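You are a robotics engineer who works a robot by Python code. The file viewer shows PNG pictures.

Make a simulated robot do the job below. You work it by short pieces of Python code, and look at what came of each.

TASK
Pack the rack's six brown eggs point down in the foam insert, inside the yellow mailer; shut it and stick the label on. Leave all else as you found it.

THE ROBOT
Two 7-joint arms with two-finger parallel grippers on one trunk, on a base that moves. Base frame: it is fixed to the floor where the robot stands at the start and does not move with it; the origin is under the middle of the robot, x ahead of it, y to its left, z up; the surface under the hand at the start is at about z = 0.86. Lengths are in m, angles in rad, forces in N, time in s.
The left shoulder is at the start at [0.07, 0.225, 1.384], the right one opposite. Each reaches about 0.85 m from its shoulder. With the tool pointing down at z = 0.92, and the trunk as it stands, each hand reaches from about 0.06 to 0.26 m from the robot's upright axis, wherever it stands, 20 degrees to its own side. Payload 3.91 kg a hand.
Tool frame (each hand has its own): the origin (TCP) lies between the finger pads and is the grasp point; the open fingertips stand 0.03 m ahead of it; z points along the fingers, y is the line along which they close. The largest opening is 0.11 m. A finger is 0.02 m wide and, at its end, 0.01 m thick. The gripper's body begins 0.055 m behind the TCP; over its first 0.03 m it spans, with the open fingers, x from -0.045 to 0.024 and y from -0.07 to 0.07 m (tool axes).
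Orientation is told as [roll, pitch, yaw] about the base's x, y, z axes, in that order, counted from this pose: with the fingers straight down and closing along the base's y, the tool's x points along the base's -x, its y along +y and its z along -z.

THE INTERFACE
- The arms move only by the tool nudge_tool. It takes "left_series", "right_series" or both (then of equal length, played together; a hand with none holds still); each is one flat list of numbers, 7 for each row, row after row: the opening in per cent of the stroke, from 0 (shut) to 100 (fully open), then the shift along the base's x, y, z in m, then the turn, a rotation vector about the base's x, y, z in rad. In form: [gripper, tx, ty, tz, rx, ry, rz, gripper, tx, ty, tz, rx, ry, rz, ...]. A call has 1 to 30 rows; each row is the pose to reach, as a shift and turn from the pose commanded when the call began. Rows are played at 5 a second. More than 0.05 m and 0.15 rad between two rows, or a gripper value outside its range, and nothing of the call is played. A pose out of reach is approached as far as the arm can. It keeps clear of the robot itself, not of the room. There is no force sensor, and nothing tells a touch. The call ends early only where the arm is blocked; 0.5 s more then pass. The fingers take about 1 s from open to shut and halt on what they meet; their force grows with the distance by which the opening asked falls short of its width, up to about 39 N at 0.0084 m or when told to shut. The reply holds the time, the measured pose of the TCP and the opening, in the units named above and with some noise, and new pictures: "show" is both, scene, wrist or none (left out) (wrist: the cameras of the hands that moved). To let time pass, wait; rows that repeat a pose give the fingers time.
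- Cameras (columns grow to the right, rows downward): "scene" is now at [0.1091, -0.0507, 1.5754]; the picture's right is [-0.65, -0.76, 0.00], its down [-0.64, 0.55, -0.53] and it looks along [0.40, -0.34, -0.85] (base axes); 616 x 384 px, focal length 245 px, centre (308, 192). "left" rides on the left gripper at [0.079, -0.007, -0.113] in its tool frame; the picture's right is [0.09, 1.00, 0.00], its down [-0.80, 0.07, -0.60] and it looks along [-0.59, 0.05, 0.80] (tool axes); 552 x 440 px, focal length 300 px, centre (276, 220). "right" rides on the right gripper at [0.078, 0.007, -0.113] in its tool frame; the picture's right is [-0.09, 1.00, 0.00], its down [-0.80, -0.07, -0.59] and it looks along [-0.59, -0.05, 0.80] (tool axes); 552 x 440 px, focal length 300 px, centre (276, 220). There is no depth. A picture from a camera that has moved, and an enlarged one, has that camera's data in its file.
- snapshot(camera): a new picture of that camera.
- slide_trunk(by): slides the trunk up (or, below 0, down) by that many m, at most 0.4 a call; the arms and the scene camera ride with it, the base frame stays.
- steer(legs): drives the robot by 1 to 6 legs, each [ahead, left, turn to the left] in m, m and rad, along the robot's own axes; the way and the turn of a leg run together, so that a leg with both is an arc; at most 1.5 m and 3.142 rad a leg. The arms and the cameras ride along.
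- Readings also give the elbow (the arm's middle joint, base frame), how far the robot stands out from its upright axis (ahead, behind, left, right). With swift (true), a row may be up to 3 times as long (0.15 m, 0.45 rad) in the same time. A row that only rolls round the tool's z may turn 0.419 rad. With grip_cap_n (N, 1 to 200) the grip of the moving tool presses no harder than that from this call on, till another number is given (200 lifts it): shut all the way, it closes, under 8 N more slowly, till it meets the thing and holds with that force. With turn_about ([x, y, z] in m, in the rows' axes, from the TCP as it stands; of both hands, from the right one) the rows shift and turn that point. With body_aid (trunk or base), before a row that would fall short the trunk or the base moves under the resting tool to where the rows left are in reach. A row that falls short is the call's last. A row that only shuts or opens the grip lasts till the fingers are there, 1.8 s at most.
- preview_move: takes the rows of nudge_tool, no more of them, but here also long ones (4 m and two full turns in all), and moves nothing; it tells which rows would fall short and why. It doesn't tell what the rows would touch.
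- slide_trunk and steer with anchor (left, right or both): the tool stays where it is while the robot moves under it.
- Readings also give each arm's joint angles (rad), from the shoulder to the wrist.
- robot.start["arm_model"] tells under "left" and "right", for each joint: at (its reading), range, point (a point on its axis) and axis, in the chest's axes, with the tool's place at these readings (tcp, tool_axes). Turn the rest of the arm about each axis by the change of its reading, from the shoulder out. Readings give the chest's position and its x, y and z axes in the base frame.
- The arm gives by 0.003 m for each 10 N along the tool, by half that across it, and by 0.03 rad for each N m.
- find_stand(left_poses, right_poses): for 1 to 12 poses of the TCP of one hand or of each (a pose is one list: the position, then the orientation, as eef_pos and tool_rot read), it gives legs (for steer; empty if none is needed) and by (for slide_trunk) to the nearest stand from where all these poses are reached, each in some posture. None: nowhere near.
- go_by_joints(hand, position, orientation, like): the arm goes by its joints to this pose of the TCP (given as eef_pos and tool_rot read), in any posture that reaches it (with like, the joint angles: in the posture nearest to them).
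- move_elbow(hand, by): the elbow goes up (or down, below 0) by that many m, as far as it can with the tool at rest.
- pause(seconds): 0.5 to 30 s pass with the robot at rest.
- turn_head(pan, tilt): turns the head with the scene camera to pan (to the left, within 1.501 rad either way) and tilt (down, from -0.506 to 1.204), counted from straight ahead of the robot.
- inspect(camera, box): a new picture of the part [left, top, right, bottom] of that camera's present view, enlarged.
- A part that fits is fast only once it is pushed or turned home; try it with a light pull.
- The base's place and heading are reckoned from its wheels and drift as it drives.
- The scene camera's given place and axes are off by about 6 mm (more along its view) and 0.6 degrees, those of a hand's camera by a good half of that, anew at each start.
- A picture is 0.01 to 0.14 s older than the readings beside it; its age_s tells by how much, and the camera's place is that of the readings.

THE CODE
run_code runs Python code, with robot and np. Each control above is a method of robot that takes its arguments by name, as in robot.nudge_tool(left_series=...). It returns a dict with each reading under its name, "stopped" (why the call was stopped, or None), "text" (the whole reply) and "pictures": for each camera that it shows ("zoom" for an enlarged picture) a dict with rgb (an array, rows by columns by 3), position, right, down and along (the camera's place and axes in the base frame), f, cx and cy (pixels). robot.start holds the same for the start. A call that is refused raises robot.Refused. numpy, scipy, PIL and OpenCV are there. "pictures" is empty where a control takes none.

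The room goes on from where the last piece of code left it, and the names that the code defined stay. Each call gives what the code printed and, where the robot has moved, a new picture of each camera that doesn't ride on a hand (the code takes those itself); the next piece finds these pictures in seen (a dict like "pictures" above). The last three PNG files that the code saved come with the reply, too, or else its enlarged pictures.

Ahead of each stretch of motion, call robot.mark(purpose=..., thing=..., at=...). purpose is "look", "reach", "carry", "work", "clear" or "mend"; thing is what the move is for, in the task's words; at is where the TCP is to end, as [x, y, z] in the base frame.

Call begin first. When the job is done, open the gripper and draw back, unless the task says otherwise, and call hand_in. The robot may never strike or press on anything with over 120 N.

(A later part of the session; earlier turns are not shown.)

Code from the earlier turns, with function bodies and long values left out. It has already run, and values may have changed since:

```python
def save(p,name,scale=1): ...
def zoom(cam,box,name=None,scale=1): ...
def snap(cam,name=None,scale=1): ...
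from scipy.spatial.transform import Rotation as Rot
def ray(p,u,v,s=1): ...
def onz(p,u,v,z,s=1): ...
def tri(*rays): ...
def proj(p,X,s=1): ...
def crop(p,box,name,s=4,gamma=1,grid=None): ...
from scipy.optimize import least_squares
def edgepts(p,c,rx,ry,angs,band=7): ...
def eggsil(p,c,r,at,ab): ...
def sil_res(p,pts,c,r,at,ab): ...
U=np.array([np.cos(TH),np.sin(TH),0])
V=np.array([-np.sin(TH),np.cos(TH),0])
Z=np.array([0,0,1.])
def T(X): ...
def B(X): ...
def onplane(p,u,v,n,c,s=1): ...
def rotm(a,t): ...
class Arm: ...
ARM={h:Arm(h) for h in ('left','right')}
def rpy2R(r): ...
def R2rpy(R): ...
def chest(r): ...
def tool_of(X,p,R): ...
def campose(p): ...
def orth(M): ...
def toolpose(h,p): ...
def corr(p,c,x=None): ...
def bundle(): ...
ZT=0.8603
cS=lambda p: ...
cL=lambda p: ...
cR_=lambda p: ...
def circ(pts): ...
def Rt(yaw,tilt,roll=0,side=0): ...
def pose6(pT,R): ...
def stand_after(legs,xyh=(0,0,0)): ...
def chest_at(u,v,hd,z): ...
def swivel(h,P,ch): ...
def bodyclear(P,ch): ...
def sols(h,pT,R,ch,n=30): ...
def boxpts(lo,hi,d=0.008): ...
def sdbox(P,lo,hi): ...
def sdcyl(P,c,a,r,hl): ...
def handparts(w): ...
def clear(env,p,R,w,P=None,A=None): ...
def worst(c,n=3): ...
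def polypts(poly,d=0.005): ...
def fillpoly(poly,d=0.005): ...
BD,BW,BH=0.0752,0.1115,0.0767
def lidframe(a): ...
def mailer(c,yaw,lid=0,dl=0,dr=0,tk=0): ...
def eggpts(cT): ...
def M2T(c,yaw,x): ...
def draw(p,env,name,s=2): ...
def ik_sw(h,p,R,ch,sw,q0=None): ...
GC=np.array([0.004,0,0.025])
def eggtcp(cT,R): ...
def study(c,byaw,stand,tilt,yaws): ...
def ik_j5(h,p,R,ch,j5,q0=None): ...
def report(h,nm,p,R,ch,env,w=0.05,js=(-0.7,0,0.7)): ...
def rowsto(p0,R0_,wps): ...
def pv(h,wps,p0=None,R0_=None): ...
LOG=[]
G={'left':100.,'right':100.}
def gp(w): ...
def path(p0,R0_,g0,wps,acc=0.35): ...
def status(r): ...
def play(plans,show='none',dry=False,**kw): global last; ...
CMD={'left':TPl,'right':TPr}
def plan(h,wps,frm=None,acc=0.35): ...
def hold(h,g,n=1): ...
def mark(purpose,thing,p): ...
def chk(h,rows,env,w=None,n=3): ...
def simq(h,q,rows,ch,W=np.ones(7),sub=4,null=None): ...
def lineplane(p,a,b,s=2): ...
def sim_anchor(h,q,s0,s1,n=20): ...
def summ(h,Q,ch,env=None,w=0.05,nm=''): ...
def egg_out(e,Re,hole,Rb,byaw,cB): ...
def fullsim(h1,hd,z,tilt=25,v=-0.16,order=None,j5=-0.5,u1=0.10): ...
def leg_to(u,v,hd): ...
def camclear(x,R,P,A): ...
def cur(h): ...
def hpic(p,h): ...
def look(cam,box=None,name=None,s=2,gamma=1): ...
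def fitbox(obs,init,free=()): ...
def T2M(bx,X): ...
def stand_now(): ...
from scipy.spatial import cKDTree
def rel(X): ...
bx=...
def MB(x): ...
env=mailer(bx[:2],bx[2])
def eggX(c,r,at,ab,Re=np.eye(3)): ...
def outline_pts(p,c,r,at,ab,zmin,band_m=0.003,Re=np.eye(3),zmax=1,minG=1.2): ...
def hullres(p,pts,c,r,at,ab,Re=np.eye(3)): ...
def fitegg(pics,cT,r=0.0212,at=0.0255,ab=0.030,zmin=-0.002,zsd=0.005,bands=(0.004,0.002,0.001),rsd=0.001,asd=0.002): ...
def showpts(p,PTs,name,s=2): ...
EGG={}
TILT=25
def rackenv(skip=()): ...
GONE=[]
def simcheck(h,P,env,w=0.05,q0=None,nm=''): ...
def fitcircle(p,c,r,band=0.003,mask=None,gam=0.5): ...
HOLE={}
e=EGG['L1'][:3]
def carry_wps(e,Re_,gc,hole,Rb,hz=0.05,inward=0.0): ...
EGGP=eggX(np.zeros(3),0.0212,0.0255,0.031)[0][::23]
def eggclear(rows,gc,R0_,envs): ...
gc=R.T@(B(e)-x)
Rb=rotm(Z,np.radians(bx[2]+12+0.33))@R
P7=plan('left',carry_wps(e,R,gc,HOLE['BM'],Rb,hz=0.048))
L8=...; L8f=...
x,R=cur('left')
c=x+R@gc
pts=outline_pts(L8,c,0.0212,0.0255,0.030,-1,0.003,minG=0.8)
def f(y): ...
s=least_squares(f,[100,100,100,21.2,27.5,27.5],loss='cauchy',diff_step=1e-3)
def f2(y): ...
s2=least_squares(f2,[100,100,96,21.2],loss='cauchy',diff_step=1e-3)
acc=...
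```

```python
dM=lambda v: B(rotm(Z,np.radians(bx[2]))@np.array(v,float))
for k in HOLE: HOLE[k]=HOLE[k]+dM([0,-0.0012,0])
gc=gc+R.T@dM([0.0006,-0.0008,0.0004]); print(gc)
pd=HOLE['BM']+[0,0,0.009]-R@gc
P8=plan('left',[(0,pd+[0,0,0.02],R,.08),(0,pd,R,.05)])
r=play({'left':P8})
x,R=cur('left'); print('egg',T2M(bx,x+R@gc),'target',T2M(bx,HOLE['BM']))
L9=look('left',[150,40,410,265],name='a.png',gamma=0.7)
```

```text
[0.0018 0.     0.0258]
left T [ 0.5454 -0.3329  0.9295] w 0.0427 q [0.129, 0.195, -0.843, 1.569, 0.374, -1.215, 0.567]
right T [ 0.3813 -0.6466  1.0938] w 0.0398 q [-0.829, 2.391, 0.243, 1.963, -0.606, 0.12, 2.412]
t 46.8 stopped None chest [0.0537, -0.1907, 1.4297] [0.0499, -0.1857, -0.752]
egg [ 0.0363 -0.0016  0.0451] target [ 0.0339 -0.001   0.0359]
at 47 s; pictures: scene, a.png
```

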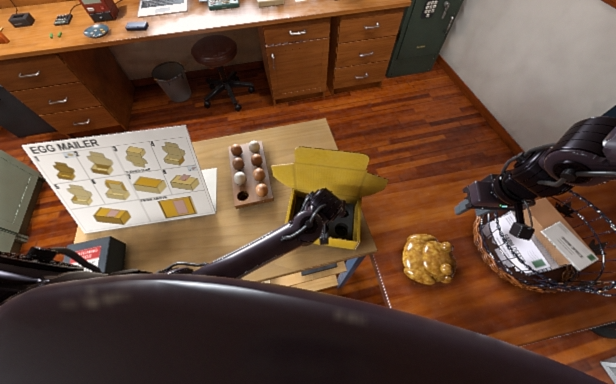

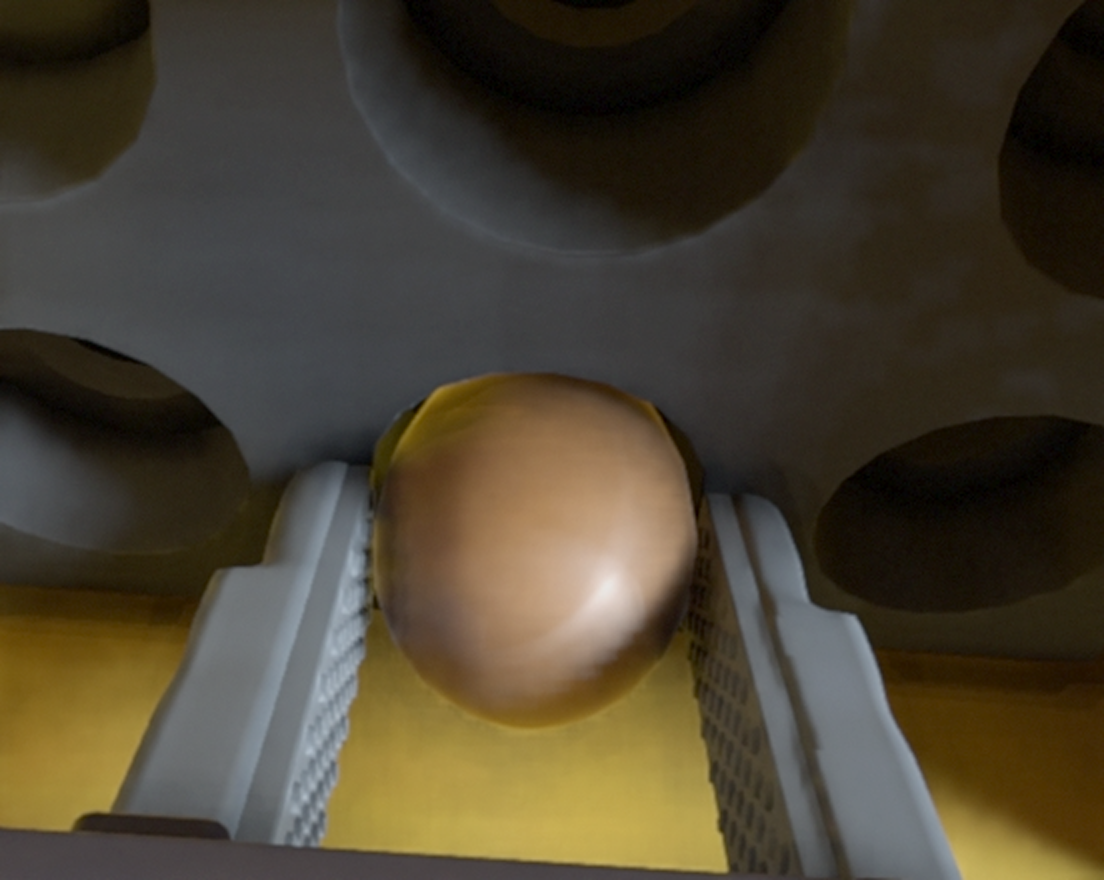

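```python
mark('clear','brown egg',cur('left')[0])
r=play({'left':hold('left',44)})
L10=look('left',[150,40,410,265],name='a.png',gamma=0.7)
for k in ('BL','BR','FM'):
    cc,rr,m=fitcircle(L10,HOLE[k],0.022); print(k,T2M(bx,cc),T2M(bx,HOLE[k]),rr,m)
xx,PT,m=fitegg([L10],T(HOLE['BM']),r=0.02123,at=0.0248,zmin=0.004,rsd=0.0001,asd=0.0001); print('egg',T2M(bx,B(xx[:3])),m)
def jac(h,q,ch):
    x,R,P,A=ARM[h].fk(q,ch); return np.vstack([np.cross(A,x-P).T,A.T])
def playstate(e,Q,hw):
    for dq in np.diff(Q,axis=0): e=np.clip(e-dq,-hw,hw)
    return e
DATA=[]
for prev,pl_,r in LOG:
    for h,((p0,R0_),rows) in pl_.items():
        ch=chest(prev); Q=np.vstack([prev[h+'_joint angles'],simq(h,prev[h+'_joint angles'],[(0,p0,R0_)]+rows,ch)])
        d=np.r_[np.array(r[h+'_eef_pos'])-prev[h+'_eef_pos']-(rows[-1][1]-p0),Rot.from_matrix(rpy2R(r[h+'_tool_rot'])@rpy2R(prev[h+'_tool_rot']).T@(rows[-1][2]@R0_.T).T).as_rotvec()]
        DATA.append((h,Q,jac(h,Q[0],ch),jac(h,Q[-1],ch),d))
def resid(hw):
    E={'left':np.zeros(7),'right':np.zeros(7)}; out=[]
    for i,(h,Q,J0,J1,d) in enumerate(DATA):
        e1=playstate(E[h],Q,hw); out.append((J1@e1-J0@E[h]-d)*np.r_[1,1,1,.3,.3,.3]*1000); E[h]=e1
    return np.array(out),E
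s=least_squares(lambda x:np.r_[resid(x*.001)[0].ravel(),(x-x.mean())*0.5],np.full(7,2.),bounds=(0,20),loss='soft_l1'); print(s.x); print(np.round(resid(s.x*.001)[0],1)); print(np.round(resid(s.x*0)[0].std(0),2),np.round(resid(s.x*.001)[0].std(0),2))
```

```text
left T [ 0.5432 -0.3316  0.9286] w 0.0498 q [0.131, 0.197, -0.845, 1.569, 0.374, -1.222, 0.567]
right T [ 0.3812 -0.6465  1.0938] w 0.0398 q [-0.829, 2.391, 0.243, 1.963, -0.606, 0.12, 2.412]
t 48.4 stopped None chest [0.0536, -0.1906, 1.4297] [0.0499, -0.1857, -0.752]
BL [0.0329 0.0595 0.0359] [0.0338 0.0599 0.0359] 0.022021536970661736 0.19467033035222098
BR [ 0.0339 -0.0626  0.0359] [ 0.0338 -0.0622  0.0359] 0.02245308121554716 0.2086391170359125
FM [-0.0285 -0.0018  0.0359] [-0.0284 -0.001   0.0359] 0.022241752463068146 0.3849164335662818
egg [ 0.0312 -0.0011  0.0376] 0.366599217788401
[0.255  0.3992 0.     0.     1.3025 0.     0.    ]
[[ 1.8 -0.4  0.  -0.1  0.9  1.1]
 [ 1.1 -1.5 -2.2  0.3 -2.1 -0.2]
 [-2.1  1.9  2.3 -0.2  0.3  0.9]
 [ 0.  -1.   0.   0.6 -1.1 -1.6]
 [ 0.8 -1.   0.5 -0.6 -0.5 -0.5]
 [-0.4  1.2  1.1  0.1  0.2  0.5]
 [ 0.1  0.1 -0.3  0.  -0.   0. ]
 [ 0.5 -0.2 -1.7 -0.2 -0.8 -0.5]
 [ 1.5 -0.8 -0.2  0.9  0.9  1. ]
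 [ 2.5 -0.2  1.  -0.4  0.7 -1.7]
 [-1.   1.9  0.1 -0.3 -0.1  0.6]
 [ 1.7 -1.9  0.9 -1.4 -0.4  0.2]]
[1.31 1.17 1.2  0.61 0.85 1.03] [1.24 1.2  1.17 0.55 0.84 0.9 ]
at 48 s; pictures: scene, a.png
```

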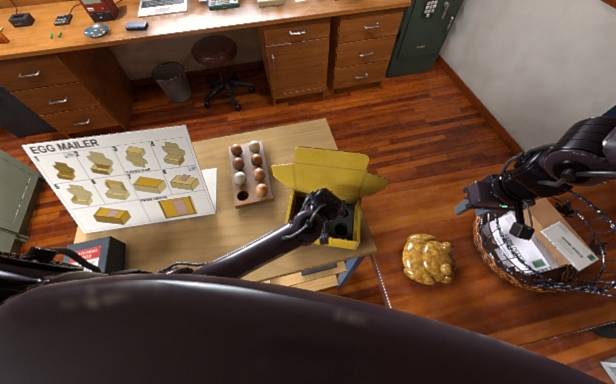

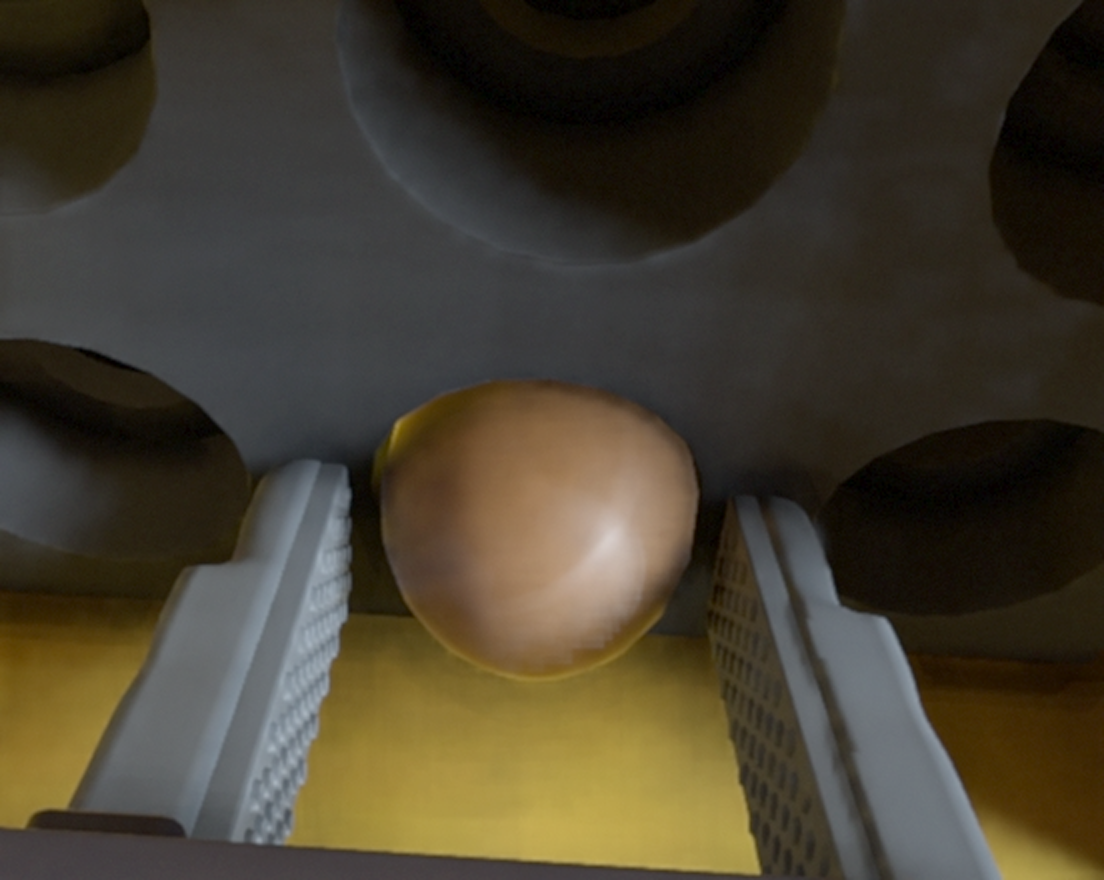

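```python
SEATED={'BM':HOLE['BM']+[0,0,0.0015]}
def boxeggs(skip=()): 
    L=[eggpts(T(c)) for k,c in SEATED.items() if k not in skip]
    return {'seated':np.vstack(L)} if L else {}
def reach_wps(e,Re_,frm):
    x,R=frm; gc=GC; c=x+R@gc; hm=T2M(bx,c); pe=eggtcp(e,Re_)
    mix=lambda s: Rot.from_rotvec(s*Rot.from_matrix(R@Re_.T).as_rotvec()).as_matrix()@Re_
    g=G['left']; inward=dM([0,-np.sign(round(hm[1],1))*0.002,0])
    wp=[(g,x+[0,0,0.028]+inward,R,.1),(g,MB([min(hm[0],0.025)-0.004,hm[1]+(0.02 if hm[1]<0.03 else 0.008),0.099])-R@gc,R,.2),
        (54,MB([min(hm[0],0.012),0.135,0.108])-mix(.8)@gc,mix(.8),.2)]
    if e[0]>0.70: wp+=[(54,B([0.655,max(e[1],-0.125)-0.005,0.968])-mix(.3)@gc,mix(.3),.2),(54,B([e[0]-0.02,e[1]+(0.006 if e[1]<-0.1 else 0),0.947])-Re_@gc,Re_,.2)]
    else: wp+=[(54,B([e[0]-0.025,e[1]+(0.006 if e[1]<-0.1 else -0.015),0.955])-mix(.1)@gc,mix(.1),.2)]
    wp+=[(54,pe+[0,0,0.022],Re_,.15),(54,pe,Re_,.06)]
    return wp,pe
def pick(k,yaw,dry=False):
    e=EGG[k][:3]; Re_=Rt(yaw,TILT); frm=cur('left'); wp,pe=reach_wps(e,Re_,frm)
    P=plan('left',wp); E={**env,**rackenv([k]),**boxeggs()}
    Q=simcheck('left',P,{kk:v for kk,v in E.items() if kk not in('rack','seated')},0.06); chk('left',P[2],{**E,'own':eggpts(e)},n=5)
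    ok=play({'left':P},dry=True)
    if dry or not ok: return
    mark('reach','brown egg',pe)
    r=play({'left':(P[0],P[1],P[2]+[(0,pe,Re_)])},grip_cap_n=5)
    x,R=cur('left'); gc=R.T@(B(e)-x); print('gc',gc); return gc
pick('R1',-32,dry=True)
```

```text
j2 0.32 j2min -0.08 body 0.044 dq 0.23 sw -0 q [-0.09 -0.02  0.19  1.62 -0.28 -1.09 -0.03][('dustL/rail', 0.0179), ('eggs/tip+', 0.0228)]
   cam self 0.01 rows 13
[('rack/tip-', 0.005, 12), ('rack/tip+', 0.0052, 12), ('seated/tip+', 0.0055, 0), ('seated/tip-', 0.0056, 0), ('own/tip-', 0.0086, 12)]
13 rows: every row is in reach
at 48 s; pictures: scene
```

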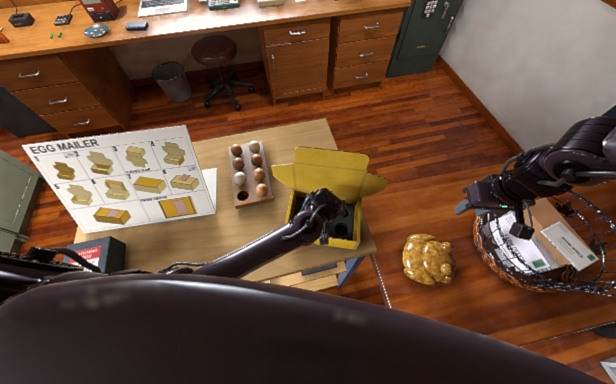

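```python
gc=pick('R1',-32)
L11=look('left',[150,40,410,265],name='a.png',gamma=0.8); Zq=look('scene',[280,185,365,255],'b.png',gamma=0.6)
def measure_foam(p):
    ds=[]
    for k in HOLE:
        if k in SEATED: continue
        cc,rr,m=fitcircle(p,HOLE[k],0.022); print(k,T2M(bx,cc),round(rr,4),round(m,2))
measure_foam(Zq)
xx,PT,m=fitegg([Zq],T(SEATED['BM']),r=0.02123,at=0.0248,zmin=0.004,rsd=0.0001,asd=0.0001,zsd=0.0005); print('egg',T2M(bx,B(xx[:3])),m)
```

```text
j2 0.32 j2min -0.08 body 0.044 dq 0.23 sw -0 q [-0.09 -0.02  0.19  1.62 -0.28 -1.09 -0.03][('dustL/rail', 0.0179), ('eggs/tip+', 0.0228)]
   cam self 0.01 rows 13
[('rack/tip-', 0.005, 12), ('rack/tip+', 0.0052, 12), ('seated/tip+', 0.0055, 0), ('seated/tip-', 0.0056, 0), ('own/tip-', 0.0086, 12)]
13 rows: every row is in reach
left T [ 0.6712 -0.1408  0.9202] w 0.0415 q [-0.084, -0.03, 0.209, 1.616, -0.291, -1.091, -0.044]
right T [ 0.3812 -0.6463  1.0939] w 0.0398 q [-0.829, 2.391, 0.243, 1.963, -0.606, 0.12, 2.41]
t 55.5 stopped None chest [0.0554, -0.1907, 1.4284] [0.0499, -0.1857, -0.752]
gc [ 0.0065 -0.0021  0.0248]
BL [0.0343 0.0616 0.0359] 0.0221 0.21
BR [ 0.0347 -0.0606  0.0359] 0.0221 0.23
FL [-0.0278  0.0613  0.0359] 0.0221 0.23
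FM [-0.0277  0.0004  0.0359] 0.022 0.24
FR [-0.0275 -0.0607  0.0359] 0.022 0.31
egg [0.0351 0.001  0.0374] 0.11902895561568111
at 56 s; pictures: scene, a.png, b.png
```

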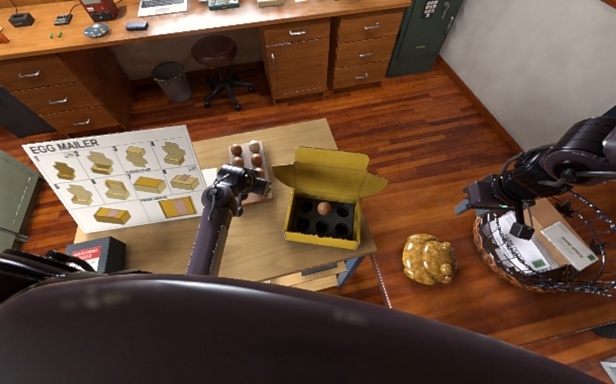

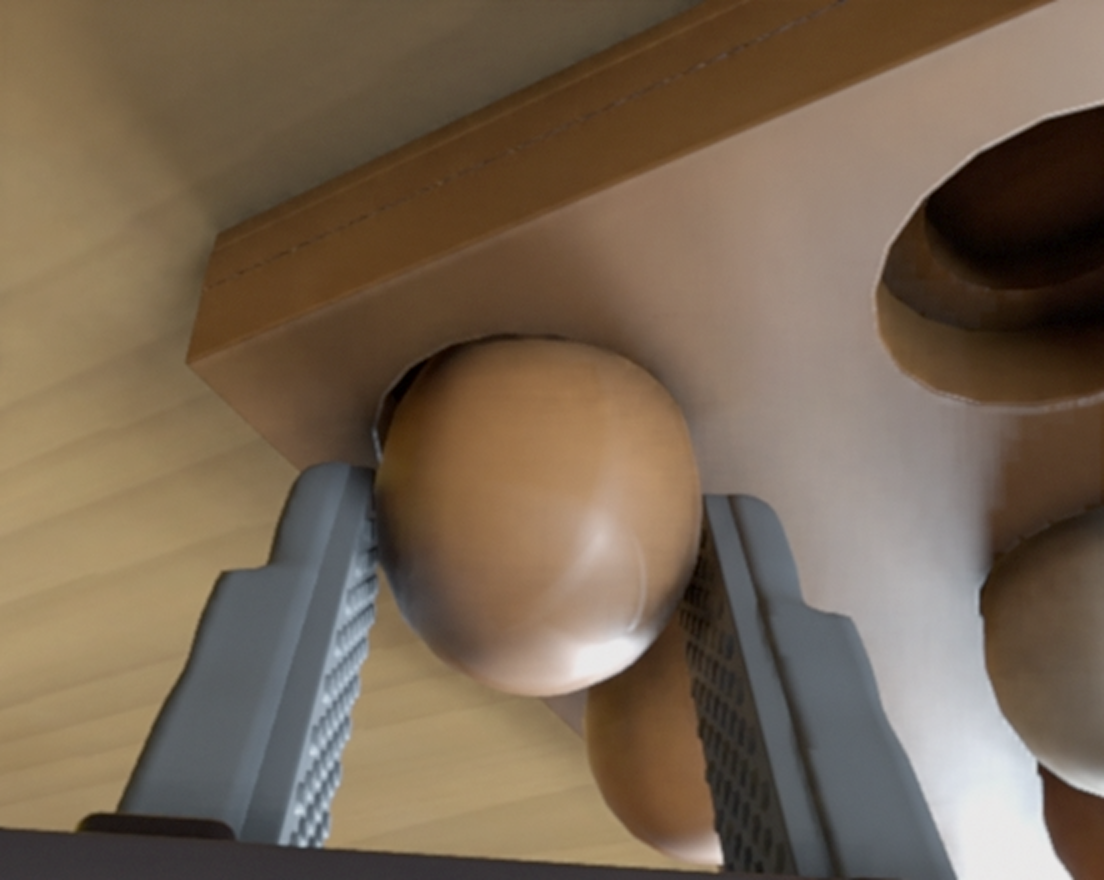

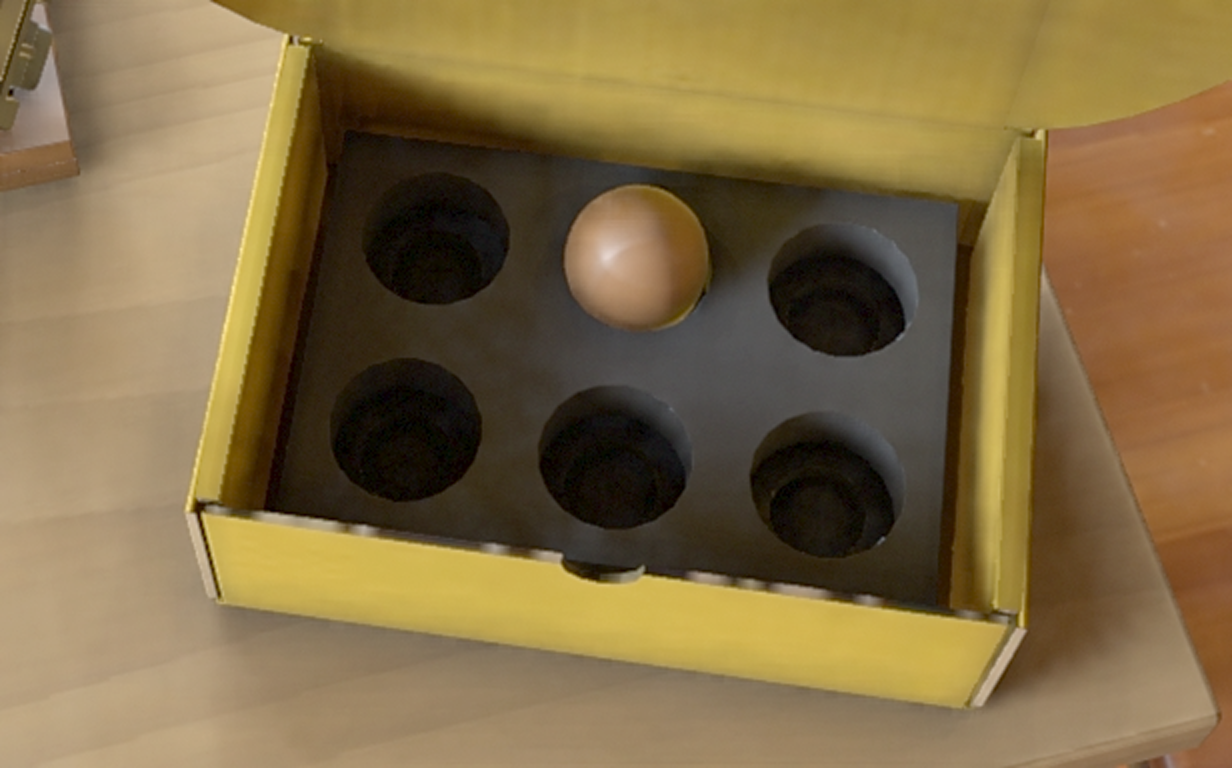

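```python
def cumtab(h,i0):
    cp=None
    for prev,pl_,r in LOG[i0:]:
        if h not in pl_: continue
        (p0,R0_),rows=pl_[h]
        if cp is None: cp=np.array(prev[h+'_eef_pos']); cRm=rpy2R(prev[h+'_tool_rot'])
        cp=cp+rows[-1][1]-p0; cRm=rows[-1][2]@R0_.T@cRm
        x=np.array(r[h+'_eef_pos']); Rm=rpy2R(r[h+'_tool_rot']); hd=r['robot x, y, heading']
        fk=ARM[h].fk(r[h+'_joint angles'],(np.array([0.0545,-0.1906,1.4293]),chest(r)[1]))
        Q=simq(h,prev[h+'_joint angles'],[(0,p0,R0_)]+rows,chest(prev)); dq=Q[-1]-(Q[-3] if len(Q)>2 else Q[-1])
        print(np.round(T(x),3),'err',np.round(T(x-cp)*1000,1),np.round(T(Rot.from_matrix(Rm@cRm.T).as_rotvec())*1000,1),'read-fk',np.round(T(x-fk[0])*1000,1),'last dq',np.round(dq,3),'dt',round(r['t']-prev['t']-0.2*len(rows),1))
    return cp,cRm
cumtab('left',5)
tp=toolpose('left',snap('left')); print(T(tp[0]-cur('left')[0])*1000)
```

```text
[ 0.524 -0.323  0.908] err [ 0.4 -1.  -1.2] [-0.  -0.  -1.7] read-fk [ 2.  -4.3 -1.3] last dq [ 0.016  0.015 -0.021 -0.056  0.012  0.052  0.006] dt 0.3
[ 0.524 -0.324  0.908] err [ 0.3 -1.1 -0.9] [-0.  -0.  -1.7] read-fk [ 2.9 -4.2 -0.7] last dq [0. 0. 0. 0. 0. 0. 0.] dt 0.5
[ 0.667 -0.075  0.966] err [ 0.2 -0.5  0.8] [1.2 2.1 2.5] read-fk [ 2.1 -3.3 -0.5] last dq [ 0.049 -0.078  0.118 -0.061 -0.046  0.045 -0.001] dt 0.7
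[ 0.665 -0.076  0.919] err [-1.7 -0.9  0.9] [-1.3 -1.1 -3.2] read-fk [ 2.1 -3.3  0.3] last dq [ 0.002  0.002 -0.002 -0.025  0.002  0.023 -0.   ] dt 2.9
[ 0.542 -0.331  0.968] err [-4.  -0.9 -0.2] [ 1.5 -3.1  2.8] read-fk [ 0.2 -4.3 -1.8] last dq [ 0.015 -0.039 -0.026 -0.096  0.002  0.06   0.019] dt 0.4
[ 0.545 -0.333  0.93 ] err [-2.  -2.3  0. ] [ 1.5 -3.1  2.8] read-fk [ 1.6 -4.3 -0.5] last dq [-0.009 -0.014  0.006 -0.048 -0.011  0.046  0.006] dt 0.4
[ 0.543 -0.332  0.929] err [-4.2 -1.1 -0.9] [ 5.5 -0.4  2.1] read-fk [-0.6 -4.2 -1.2] last dq [0. 0. 0. 0. 0. 0. 0.] dt 1.4
[ 0.671 -0.141  0.92 ] err [-1.1 -0.4 -0. ] [ 0.6 -3.9 -5. ] read-fk [ 1.7 -3.1 -1.2] last dq [ 0.001  0.006 -0.006 -0.026  0.009  0.024 -0.003] dt 4.3
[0.3226 2.3466 1.1827]
at 56 s; pictures: none, as the robot has not moved
```

```python
I0={'left':5,'right':len(LOG)}
def cumerr(h):
    cp=None
    for prev,pl_,r in LOG[I0[h]:]:
        if h not in pl_: continue
        (p0,R0_),rows=pl_[h]
        if cp is None: cp=np.array(prev[h+'_eef_pos'])
        cp=cp+rows[-1][1]-p0
    return np.zeros(3) if cp is None else cur(h)[0]-cp
EEXP={'box':B([-0.0032,-0.0014,-0.0004]),'rack':B([-0.0009,-0.0006,0.0005])}
def biased(h,wps,region,first=1):
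    d=cumerr(h)-EEXP[region]; print('bias mm',np.round(T(d)*1000,1))
    return [(g,p+(d if i>=first else 0),R,v) for i,(g,p,R,v) in enumerate(wps)]
def held_egg(p,gc0):
    x,R=p['tool']; g=np.array([gc0[0],0,gc0[2]])
    for band in (0.003,0.0015):
        pts=outline_pts(p,x+R@g,0.02123,0.0248,0.0302,0.006,band,minG=0.8)
        s=least_squares(lambda y:np.r_[hullres(p,pts,x+R@(g+(y-100)*.001),0.02123,0.0248,0.0302)/0.2,(R@(g+(y-100)*.001-gc0))[2]/0.0005,(g[1]+(y[1]-100)*.001)/0.0003],[100.,100,100],loss='cauchy',diff_step=1e-3); g=g+(s.x-100)*.001
    return g
def place(k,hole,gc,dry=False):
    x,R=cur('left'); e=T(x+R@gc); az=np.degrees(np.arctan2(R[:,2]@V,R[:,2]@U)); Rb=rotm(Z,np.radians(bx[2]-az))@R
    hm=T2M(bx,HOLE[hole]); side=np.sign(round(hm[1],1))
    drop=(0.03-gc[2])*np.cos(np.radians(TILT))+(0.01-gc[0])*np.sin(np.radians(TILT))+0.0022
    pd=HOLE[hole]+[0,0,drop]-Rb@gc
    wp=carry_wps(e,R,gc,HOLE[hole],Rb,hz=0.045,inward=0.003)
    wp+=[(0,pd+[0,0,0.015]+dM([0,-side*0.002,0]),Rb,.06),(0,pd,Rb,.03)]
    P0=plan('left',wp); E={**env,**rackenv([k]),**boxeggs()}
    simcheck('left',P0,{kk:v for kk,v in E.items() if kk not in('rack','seated')},0.0422); chk('left',P0[2],E,w=0.0425,n=4); print(eggclear(P0[2],gc,R,{kk:v for kk,v in E.items() if kk!='rack'}))
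    P=plan('left',biased('left',wp,'box'))
    ok=play({'left':P},dry=True)
    if dry or not ok: return
    mark('carry','brown egg',pd); r=play({'left':P}); GONE.append(k)
    x,R=cur('left'); print('egg',T2M(bx,x+R@gc),'target',T2M(bx,HOLE[hole]+[0,0,drop]),'cumerr',T(cumerr('left'))*1000)
for k in HOLE: HOLE[k]=HOLE[k]+dM([0.0006,0.0003,0])
gc=held_egg(L11,gc); print(gc)
place('R1','BR',gc)
L12=look('left',[150,40,410,265],name='a.png',gamma=0.7)
```

```text
[0.0061 0.0002 0.0275]
         j2 0.31 j2min -0.09 body 0.038 dq 0.24 sw 23 q [ 0.27  0.11 -0.99  1.43  0.32 -1.25  0.76][('dustL/rail', 0.0163), ('eggs/tip+', 0.0223)]
   cam self 0.006 rows 18
[('walls/fin-', 0.0021, 17), ('seated/tip+', 0.0085, 16), ('walls/tip-', 0.0091, 17), ('seated/fin+', 0.0125, 17)]
[0.022 0.026 0.044 0.033 0.028 0.028 0.017 0.034 0.034 0.025 0.024 0.02  0.017 0.017 0.017 0.017 0.017 0.017]
bias mm [2.1 1.  0.4]
18 rows: every row is in reach
left T [ 0.527  -0.3879  0.9296] w 0.0423 q [0.265, 0.106, -0.984, 1.429, 0.342, -1.251, 0.731]
right T [ 0.3812 -0.6466  1.0937] w 0.0398 q [-0.829, 2.391, 0.244, 1.965, -0.606, 0.119, 2.412]
t 59.5 stopped None chest [0.0539, -0.1918, 1.4285] [0.0499, -0.1857, -0.752]
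egg [ 0.0366 -0.0592  0.0418] target [ 0.0344 -0.0619  0.042 ] cumerr [-0.2445  0.1348 -0.5871]
at 59 s; pictures: scene, a.png
```

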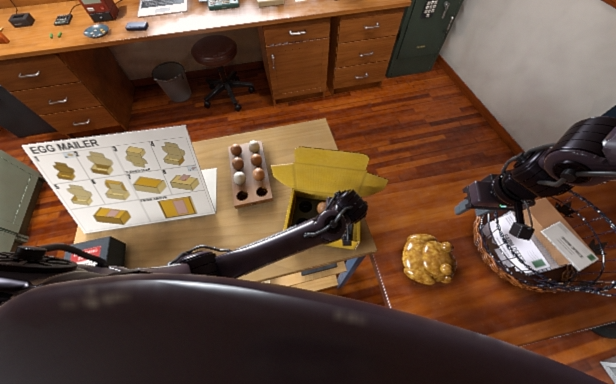

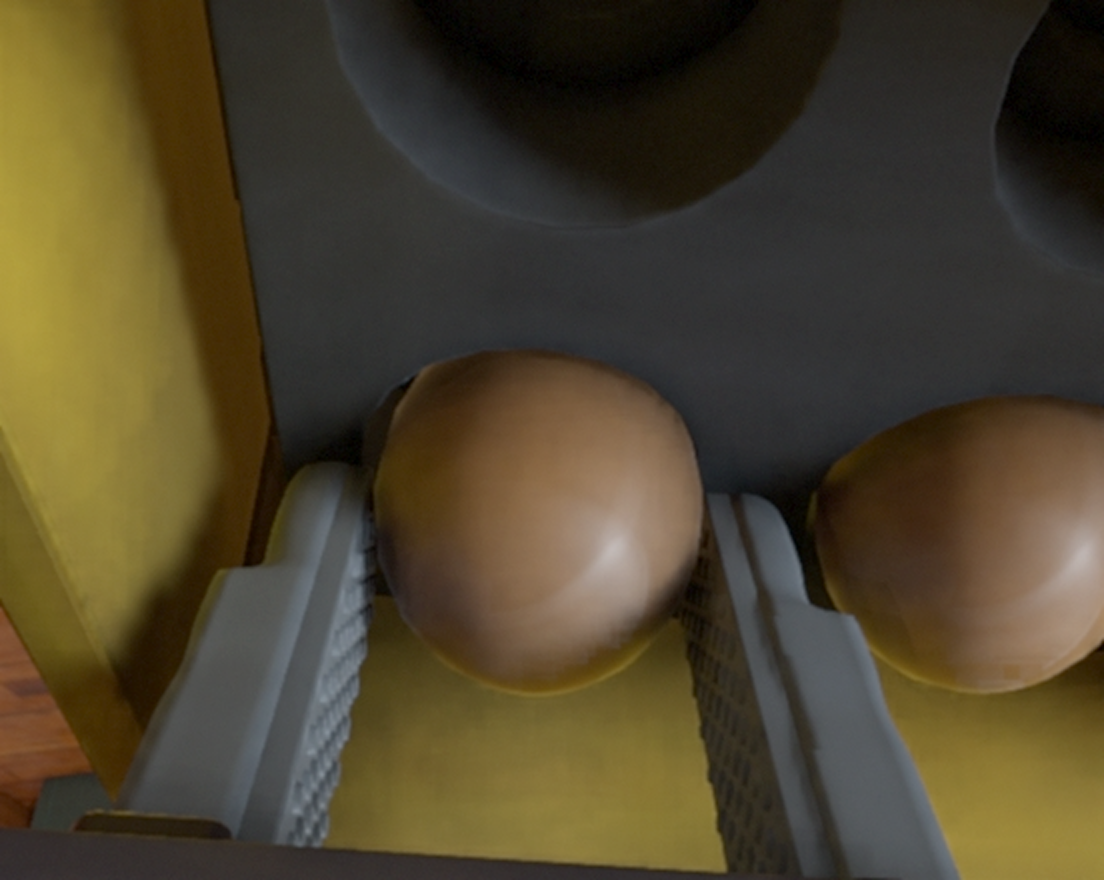

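```python
EEXP={'box':B([-0.0016,-0.0007,-0.0003]),'rack':B([-0.001,-0.0006,0.0004])}
def release(hole,g=43):
    mark('clear','brown egg',cur('left')[0]); r=play({'left':hold('left',g)}); SEATED[hole]=HOLE[hole]+[0,0,0.0015]
    print('cumerr',T(cumerr('left'))*1000)
def pick(k,yaw,dry=False):
    e=EGG[k][:3]; Re_=Rt(yaw,TILT); frm=cur('left'); wp,pe=reach_wps(e,Re_,frm)
    P=plan('left',wp); E={**env,**rackenv([k]),**boxeggs()}
    Q=simcheck('left',P,{kk:v for kk,v in E.items() if kk not in('rack','seated')},0.06); chk('left',P[2],{**E,'own':eggpts(e)},n=5)
    P=plan('left',biased('left',wp,'rack')); ok=play({'left':P},dry=True)
    if dry or not ok: return
    mark('reach','brown egg',pe)
    r=play({'left':(P[0],P[1],P[2]+[(0,*P[2][-1][1:])])},grip_cap_n=5)
    x,R=cur('left'); gc=R.T@(B(e)-x); print('gc',gc,'cumerr',T(cumerr('left'))*1000); return gc
release('BR')
L13=look('left',[150,40,410,265],name='a.png',gamma=0.7)
EA=look('scene',[218,135,290,180]); EB=look('scene',[218,155,290,200],'b.png')
for k in ('R2','R3','L3','L4'):
    x,PT,m=fitegg([EA if int(k[1])>2 else EB],EGG[k][:3],zsd=0.0001,rsd=0.0002,asd=0.0003); print(k,x,EGG[k][:3],round(m,2)); EGG[k]=x
pick('R2',-15,dry=True)
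```

```text
left T [ 0.5267 -0.3881  0.9299] w 0.0474 q [0.265, 0.106, -0.984, 1.428, 0.342, -1.253, 0.731]
right T [ 0.3812 -0.6465  1.0938] w 0.0398 q [-0.829, 2.391, 0.244, 1.965, -0.606, 0.119, 2.412]
t 60.2 stopped None chest [0.0539, -0.1917, 1.4286] [0.0499, -0.1857, -0.752]
cumerr [-0.4995 -0.0521 -0.2871]
R2 [ 0.7408 -0.1439  0.895   0.0213  0.0255] [ 0.7402 -0.1449  0.895 ] 0.08
R3 [ 0.807  -0.1441  0.895   0.0213  0.0255] [ 0.8064 -0.1448  0.895 ] 0.11
L3 [ 0.8073 -0.076   0.895   0.0212  0.0255] [ 0.8063 -0.0769  0.895 ] 0.12
L4 [ 0.8734 -0.0761  0.895   0.0212  0.0255] [ 0.8723 -0.0766  0.895 ] 0.11
         j2 0.48 j2min 0.08 body 0.058 dq 0.20 sw 8 q [ 0.09  0.11  0.04  1.41 -0.09 -1.07  0.24][('eggs/fin+', 0.0008), ('eggs/tip+', 0.0024)]
   cam self 0.008 rows 16
[('eggs/fin+', 0.0012, 15), ('walls/fin-', 0.0025, 0), ('seated/tip-', 0.0035, 0), ('rack/tip+', 0.0052, 15), ('rack/tip-', 0.0055, 15)]
bias mm [ 0.5  0.5 -0.7]
16 rows: every row is in reach
at 60 s; pictures: scene, a.png, b.png
```

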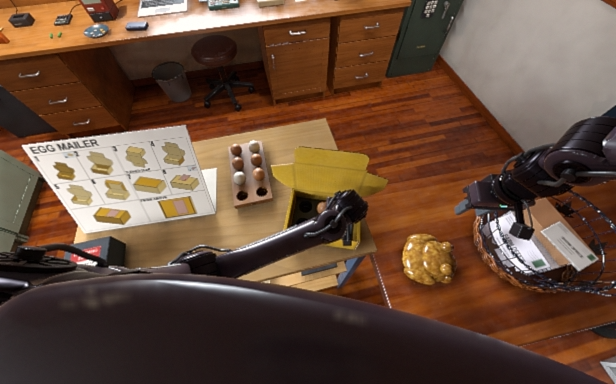

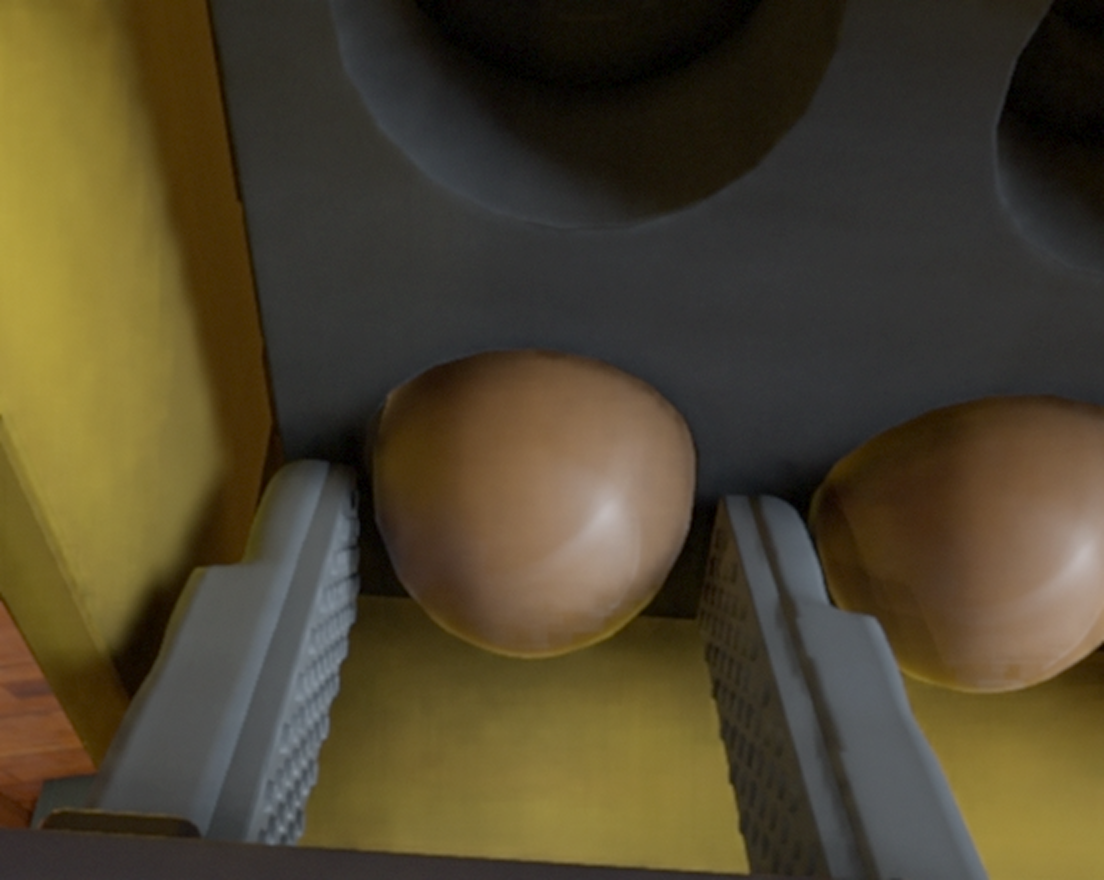

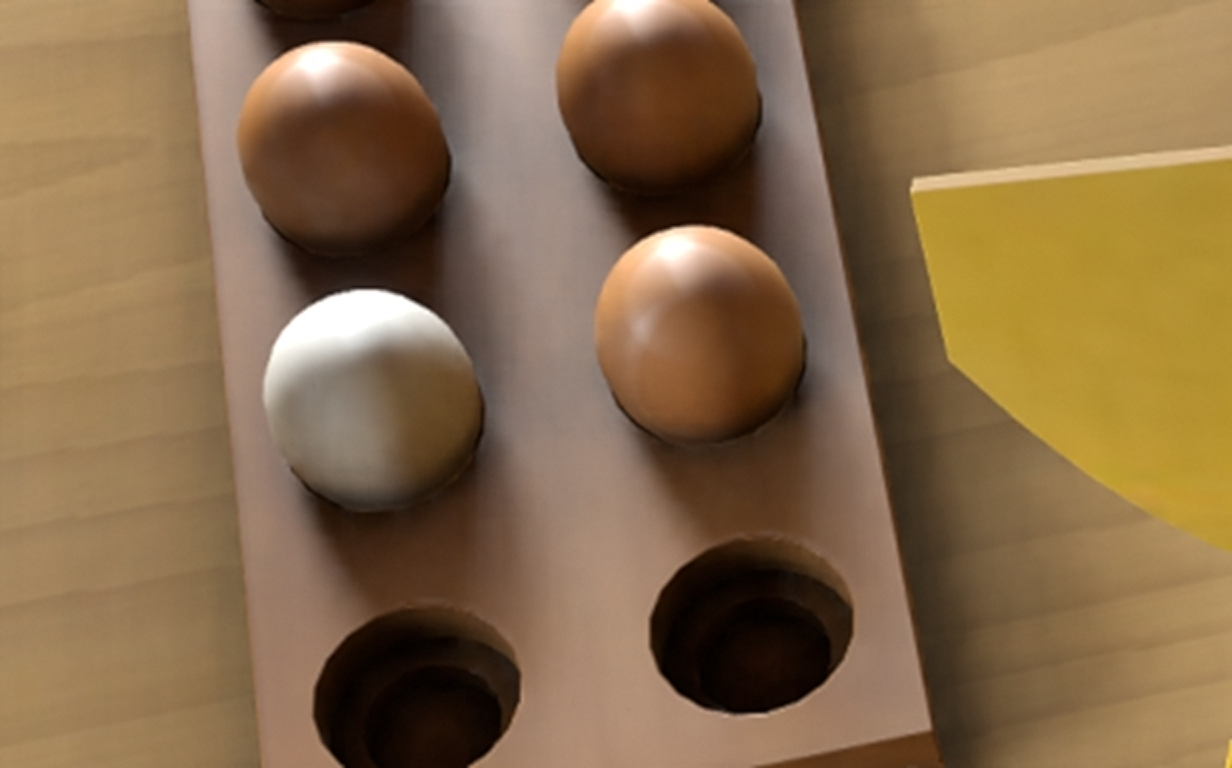

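```python
EGG['L2'][:2]+=[0.0008,0.0012]; EGG['R4'][:2]+=[0.0008,0.0006]
for k,gone in (('R2',[]),('R3',['R2']),('L3',['R2','R3']),('L4',['R2','R3','L3'])):
    E={**env,'eggs':rackenv([k]+gone)['eggs']}
    for yaw in (-40,-30,-20,-10,0,10,20):
        Re_=Rt(yaw,TILT); pe=eggtcp(EGG[k][:3],Re_)
        out={}
        for dz in (0,0.005,0.01,0.02):
            for kk,v in clear(E,pe+[0,0,dz],Re_,0.055).items(): out[kk]=min(out.get(kk,9),v)
        oth={kk:v for kk,v in out.items() if kk[0]!='eggs'}
        print(k,yaw,worst(out,1),worst(oth,1))
```

```text
R2 -40 [('eggs/fin+', 0.012)] [('dustL/rail', 0.0377)]
R2 -30 [('eggs/fin+', 0.0069)] [('dustL/rail', 0.0301)]
R2 -20 [('eggs/fin+', 0.0046)] [('dustL/rail', 0.0198)]
R2 -10 [('eggs/fin+', 0.0058)] [('dustL/rail', 0.0092)]
R2 0 [('eggs/fin+', 0.0088)] [('dustL/j6', 0.0116)]
R2 10 [('dustL/j6', 0.0015)] [('dustL/j6', 0.0015)]
R2 20 [('dustL/j6', -0.0056)] [('dustL/j6', -0.0056)]
R3 -40 [('eggs/fin+', 0.0117)] [('card/cam', 0.0549)]
R3 -30 [('eggs/fin+', 0.0067)] [('dustL/rail', 0.0729)]
R3 -20 [('eggs/fin+', 0.0043)] [('dustL/j6', 0.0613)]
R3 -10 [('eggs/fin+', 0.0058)] [('dustL/j6', 0.0493)]
R3 0 [('eggs/fin+', 0.0088)] [('dustL/cam', 0.0252)]
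R3 10 [('dustL/cam', -0.0005)] [('dustL/cam', -0.0005)]
R3 20 [('dustL/cam', 0.0006)] [('dustL/cam', 0.0006)]
L3 -40 [('card/cam', 0.0042)] [('card/cam', 0.0042)]
L3 -30 [('card/rail', 0.0122)] [('card/rail', 0.0122)]
L3 -20 [('card/rail', 0.0176)] [('card/rail', 0.0176)]
L3 -10 [('card/rail', 0.0279)] [('card/rail', 0.0279)]
L3 0 [('eggs/tip-', 0.0372)] [('card/rail', 0.039)]
L3 10 [('eggs/tip-', 0.0318)] [('card/rail', 0.0442)]
L3 20 [('eggs/tip-', 0.0266)] [('dustL/cam', 0.0408)]
L4 -40 [('card/j6', -0.0149)] [('card/j6', -0.0149)]
L4 -30 [('card/j6', -0.0018)] [('card/j6', -0.0018)]
L4 -20 [('eggs/tip-', 0.0074)] [('card/j6', 0.0127)]
L4 -10 [('eggs/tip-', 0.0085)] [('card/j6', 0.0278)]
L4 0 [('eggs/fin-', 0.0086)] [('card/j6', 0.0428)]
L4 10 [('eggs/fin-', 0.0056)] [('card/rail', 0.0572)]
L4 20 [('eggs/fin-', 0.0045)] [('card/rail', 0.0661)]
at 60 s; pictures: none, as the robot has not moved
```

```python
_rw=reach_wps
def reach_wps(e,Re_,frm):
    wp,pe=_rw(e,Re_,frm); return [(50 if g==54 else g,p,R,v) for g,p,R,v in wp],pe
GC=np.array([0.0035,0,0.0245])
gc=pick('R2',-40)
L14=look('left',[150,40,410,265],name='a.png',gamma=0.8); Zq=look('scene',[280,185,365,255],'b.png',gamma=0.6)
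measure_foam(Zq); gc=held_egg(L14,gc); print(gc)
```

```text
j2 0.28 j2min -0.12 body 0.033 dq 0.25 sw -2 q [ 0.15  0.03  0.31  1.36 -0.46 -1.08 -0.11][('eggs/fin+', 0.0074), ('eggs/tip+', 0.01)]
   cam self 0.008 rows 16
[('walls/fin-', 0.0025, 0), ('seated/tip-', 0.0035, 0), ('rack/tip-', 0.0043, 15), ('rack/tip+', 0.0046, 15), ('seated/tip+', 0.006, 0)]
bias mm [ 0.5  0.5 -0.7]
16 rows: every row is in reach
left T [ 0.7333 -0.1374  0.9177] w 0.0423 q [0.138, 0.044, 0.293, 1.36, -0.487, -1.068, -0.077]
right T [ 0.3814 -0.646   1.0939] w 0.0398 q [-0.829, 2.389, 0.243, 1.965, -0.606, 0.119, 2.41]
t 66.8 stopped None chest [0.0565, -0.1903, 1.4286] [0.0499, -0.1857, -0.752]
gc [ 0.0007 -0.0002  0.0247] cumerr [-2.98    1.2498 -0.5841]
BL [0.0343 0.0623 0.0359] 0.0221 0.18
FL [-0.0278  0.0621  0.0359] 0.0221 0.32
FM [-0.0277  0.0012  0.0359] 0.022 0.25
FR [-0.0276 -0.0598  0.0359] 0.022 0.25
[0.0023 0.0001 0.0258]
at 67 s; pictures: scene, a.png, b.png
```

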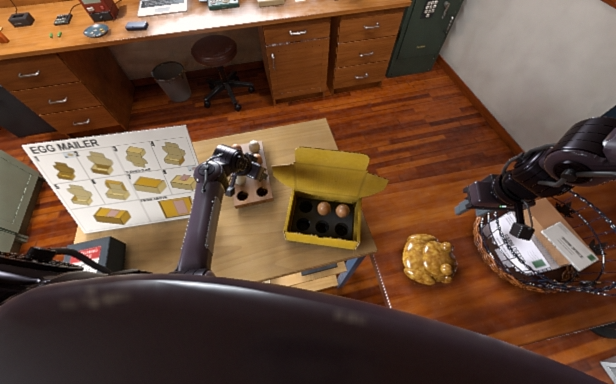

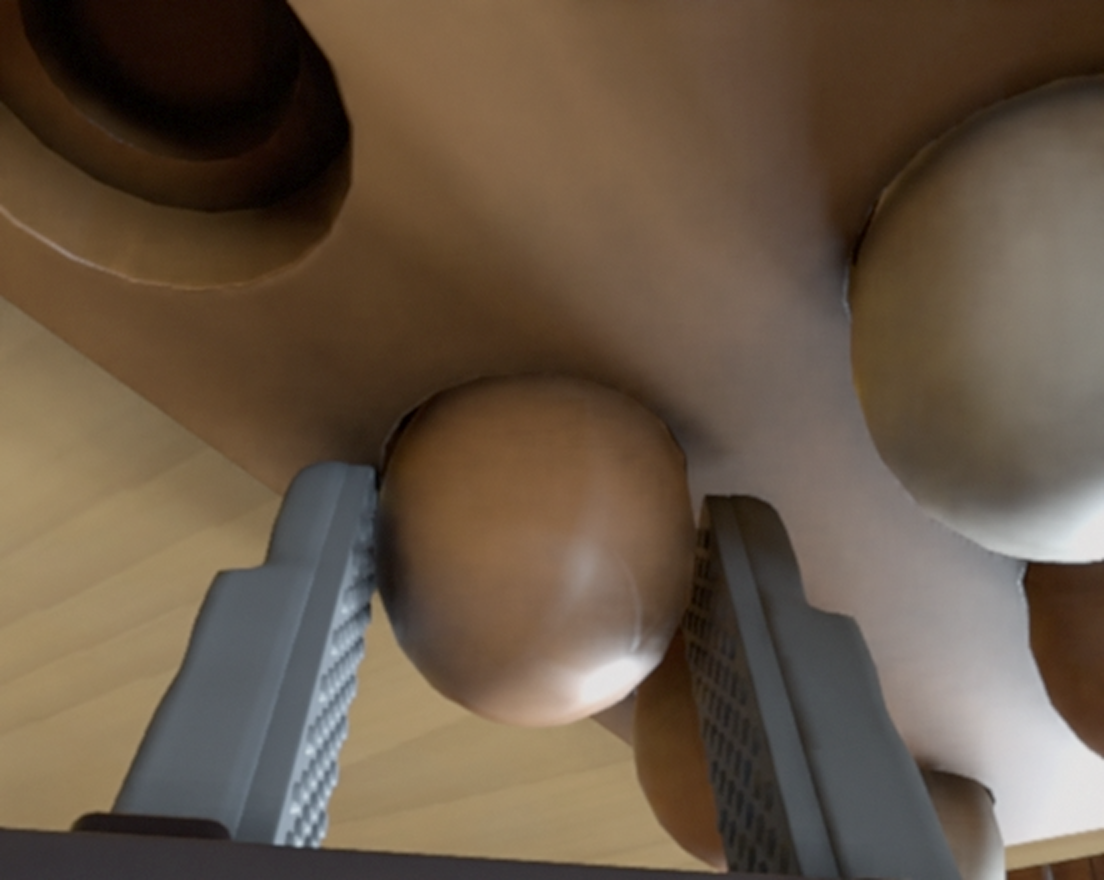

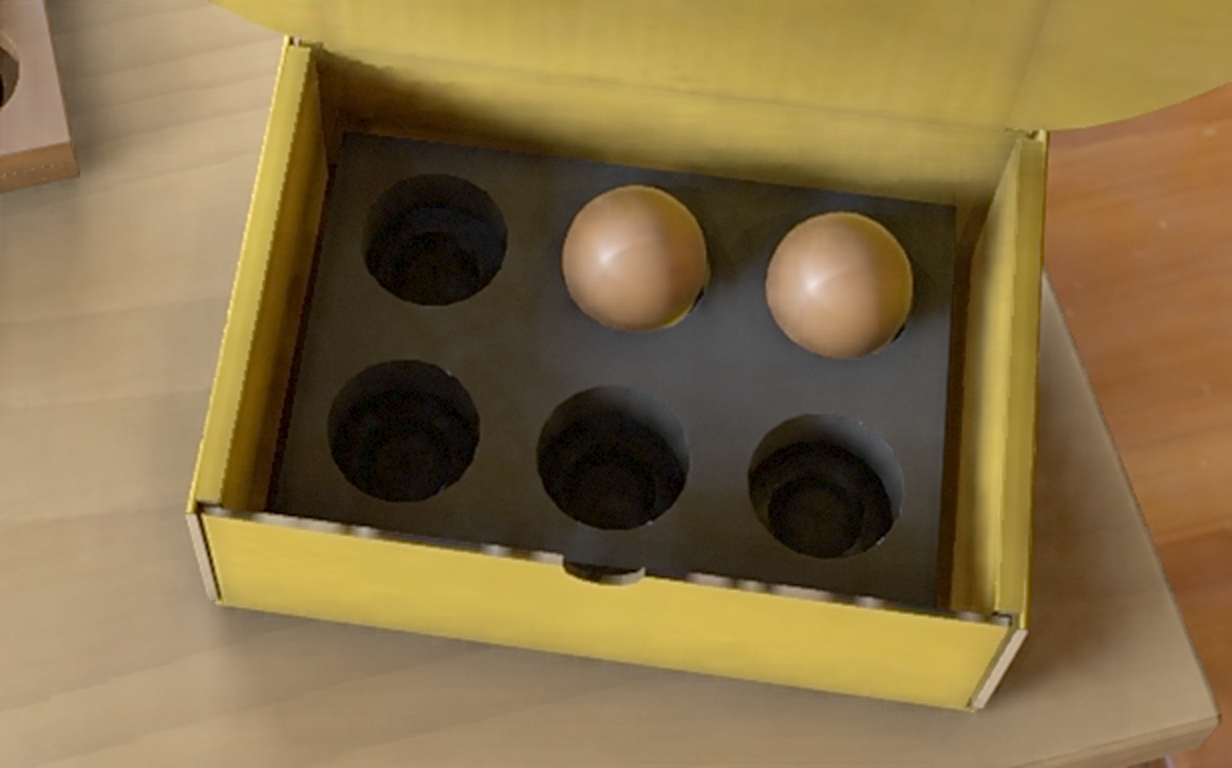

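```python
def update_holes(p,extra=(0,0)):
    for k in HOLE:
        if k in SEATED: continue
        cc,rr,m=fitcircle(p,HOLE[k],0.022); HOLE[k]=cc+dM([extra[0],-0.0012+extra[1],0]); print(k,T2M(bx,HOLE[k]),round(rr,4),round(m,2))
update_holes(Zq); HOLE['BL']=HOLE['BL']+dM([0,-0.001,0])
place('R2','BL',gc)
L15=look('left',[150,40,410,265],name='a.png',gamma=0.7)
```

```text
BL [0.0343 0.0611 0.0359] 0.0221 0.18
FL [-0.0278  0.0609  0.0359] 0.0221 0.32
FM [-0.0277 -0.      0.0359] 0.022 0.25
FR [-0.0276 -0.061   0.0359] 0.022 0.25
         j2 0.26 j2min -0.14 body 0.027 dq 0.24 sw 25 q [ 0.04  0.33 -0.69  1.69  0.12 -1.19  0.69][('eggs/fin+', 0.0155), ('eggs/tip+', 0.0179)]
   cam self 0.01 rows 17
[('walls/fin+', 0.0041, 16), ('seated/tip-', 0.0087, 15), ('walls/tip+', 0.0111, 16), ('seated/fin-', 0.0133, 16)]
[0.026 0.029 0.036 0.052 0.046 0.039 0.034 0.03  0.015 0.02  0.021 0.018 0.017 0.017 0.017 0.017 0.017]
bias mm [-1.4  1.9 -0.3]
17 rows: every row is in reach
left T [ 0.5693 -0.274   0.9294] w 0.0427 q [0.016, 0.305, -0.658, 1.691, 0.127, -1.185, 0.653]
right T [ 0.3813 -0.6466  1.0938] w 0.0398 q [-0.831, 2.391, 0.243, 1.963, -0.606, 0.12, 2.41]
t 70.6 stopped None chest [0.0543, -0.1922, 1.4292] [0.0499, -0.1857, -0.752]
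egg [0.0359 0.0618 0.0448] target [0.0343 0.0601 0.0452] cumerr [ 0.6867  0.3593 -0.6826]
at 71 s; pictures: scene, a.png
```

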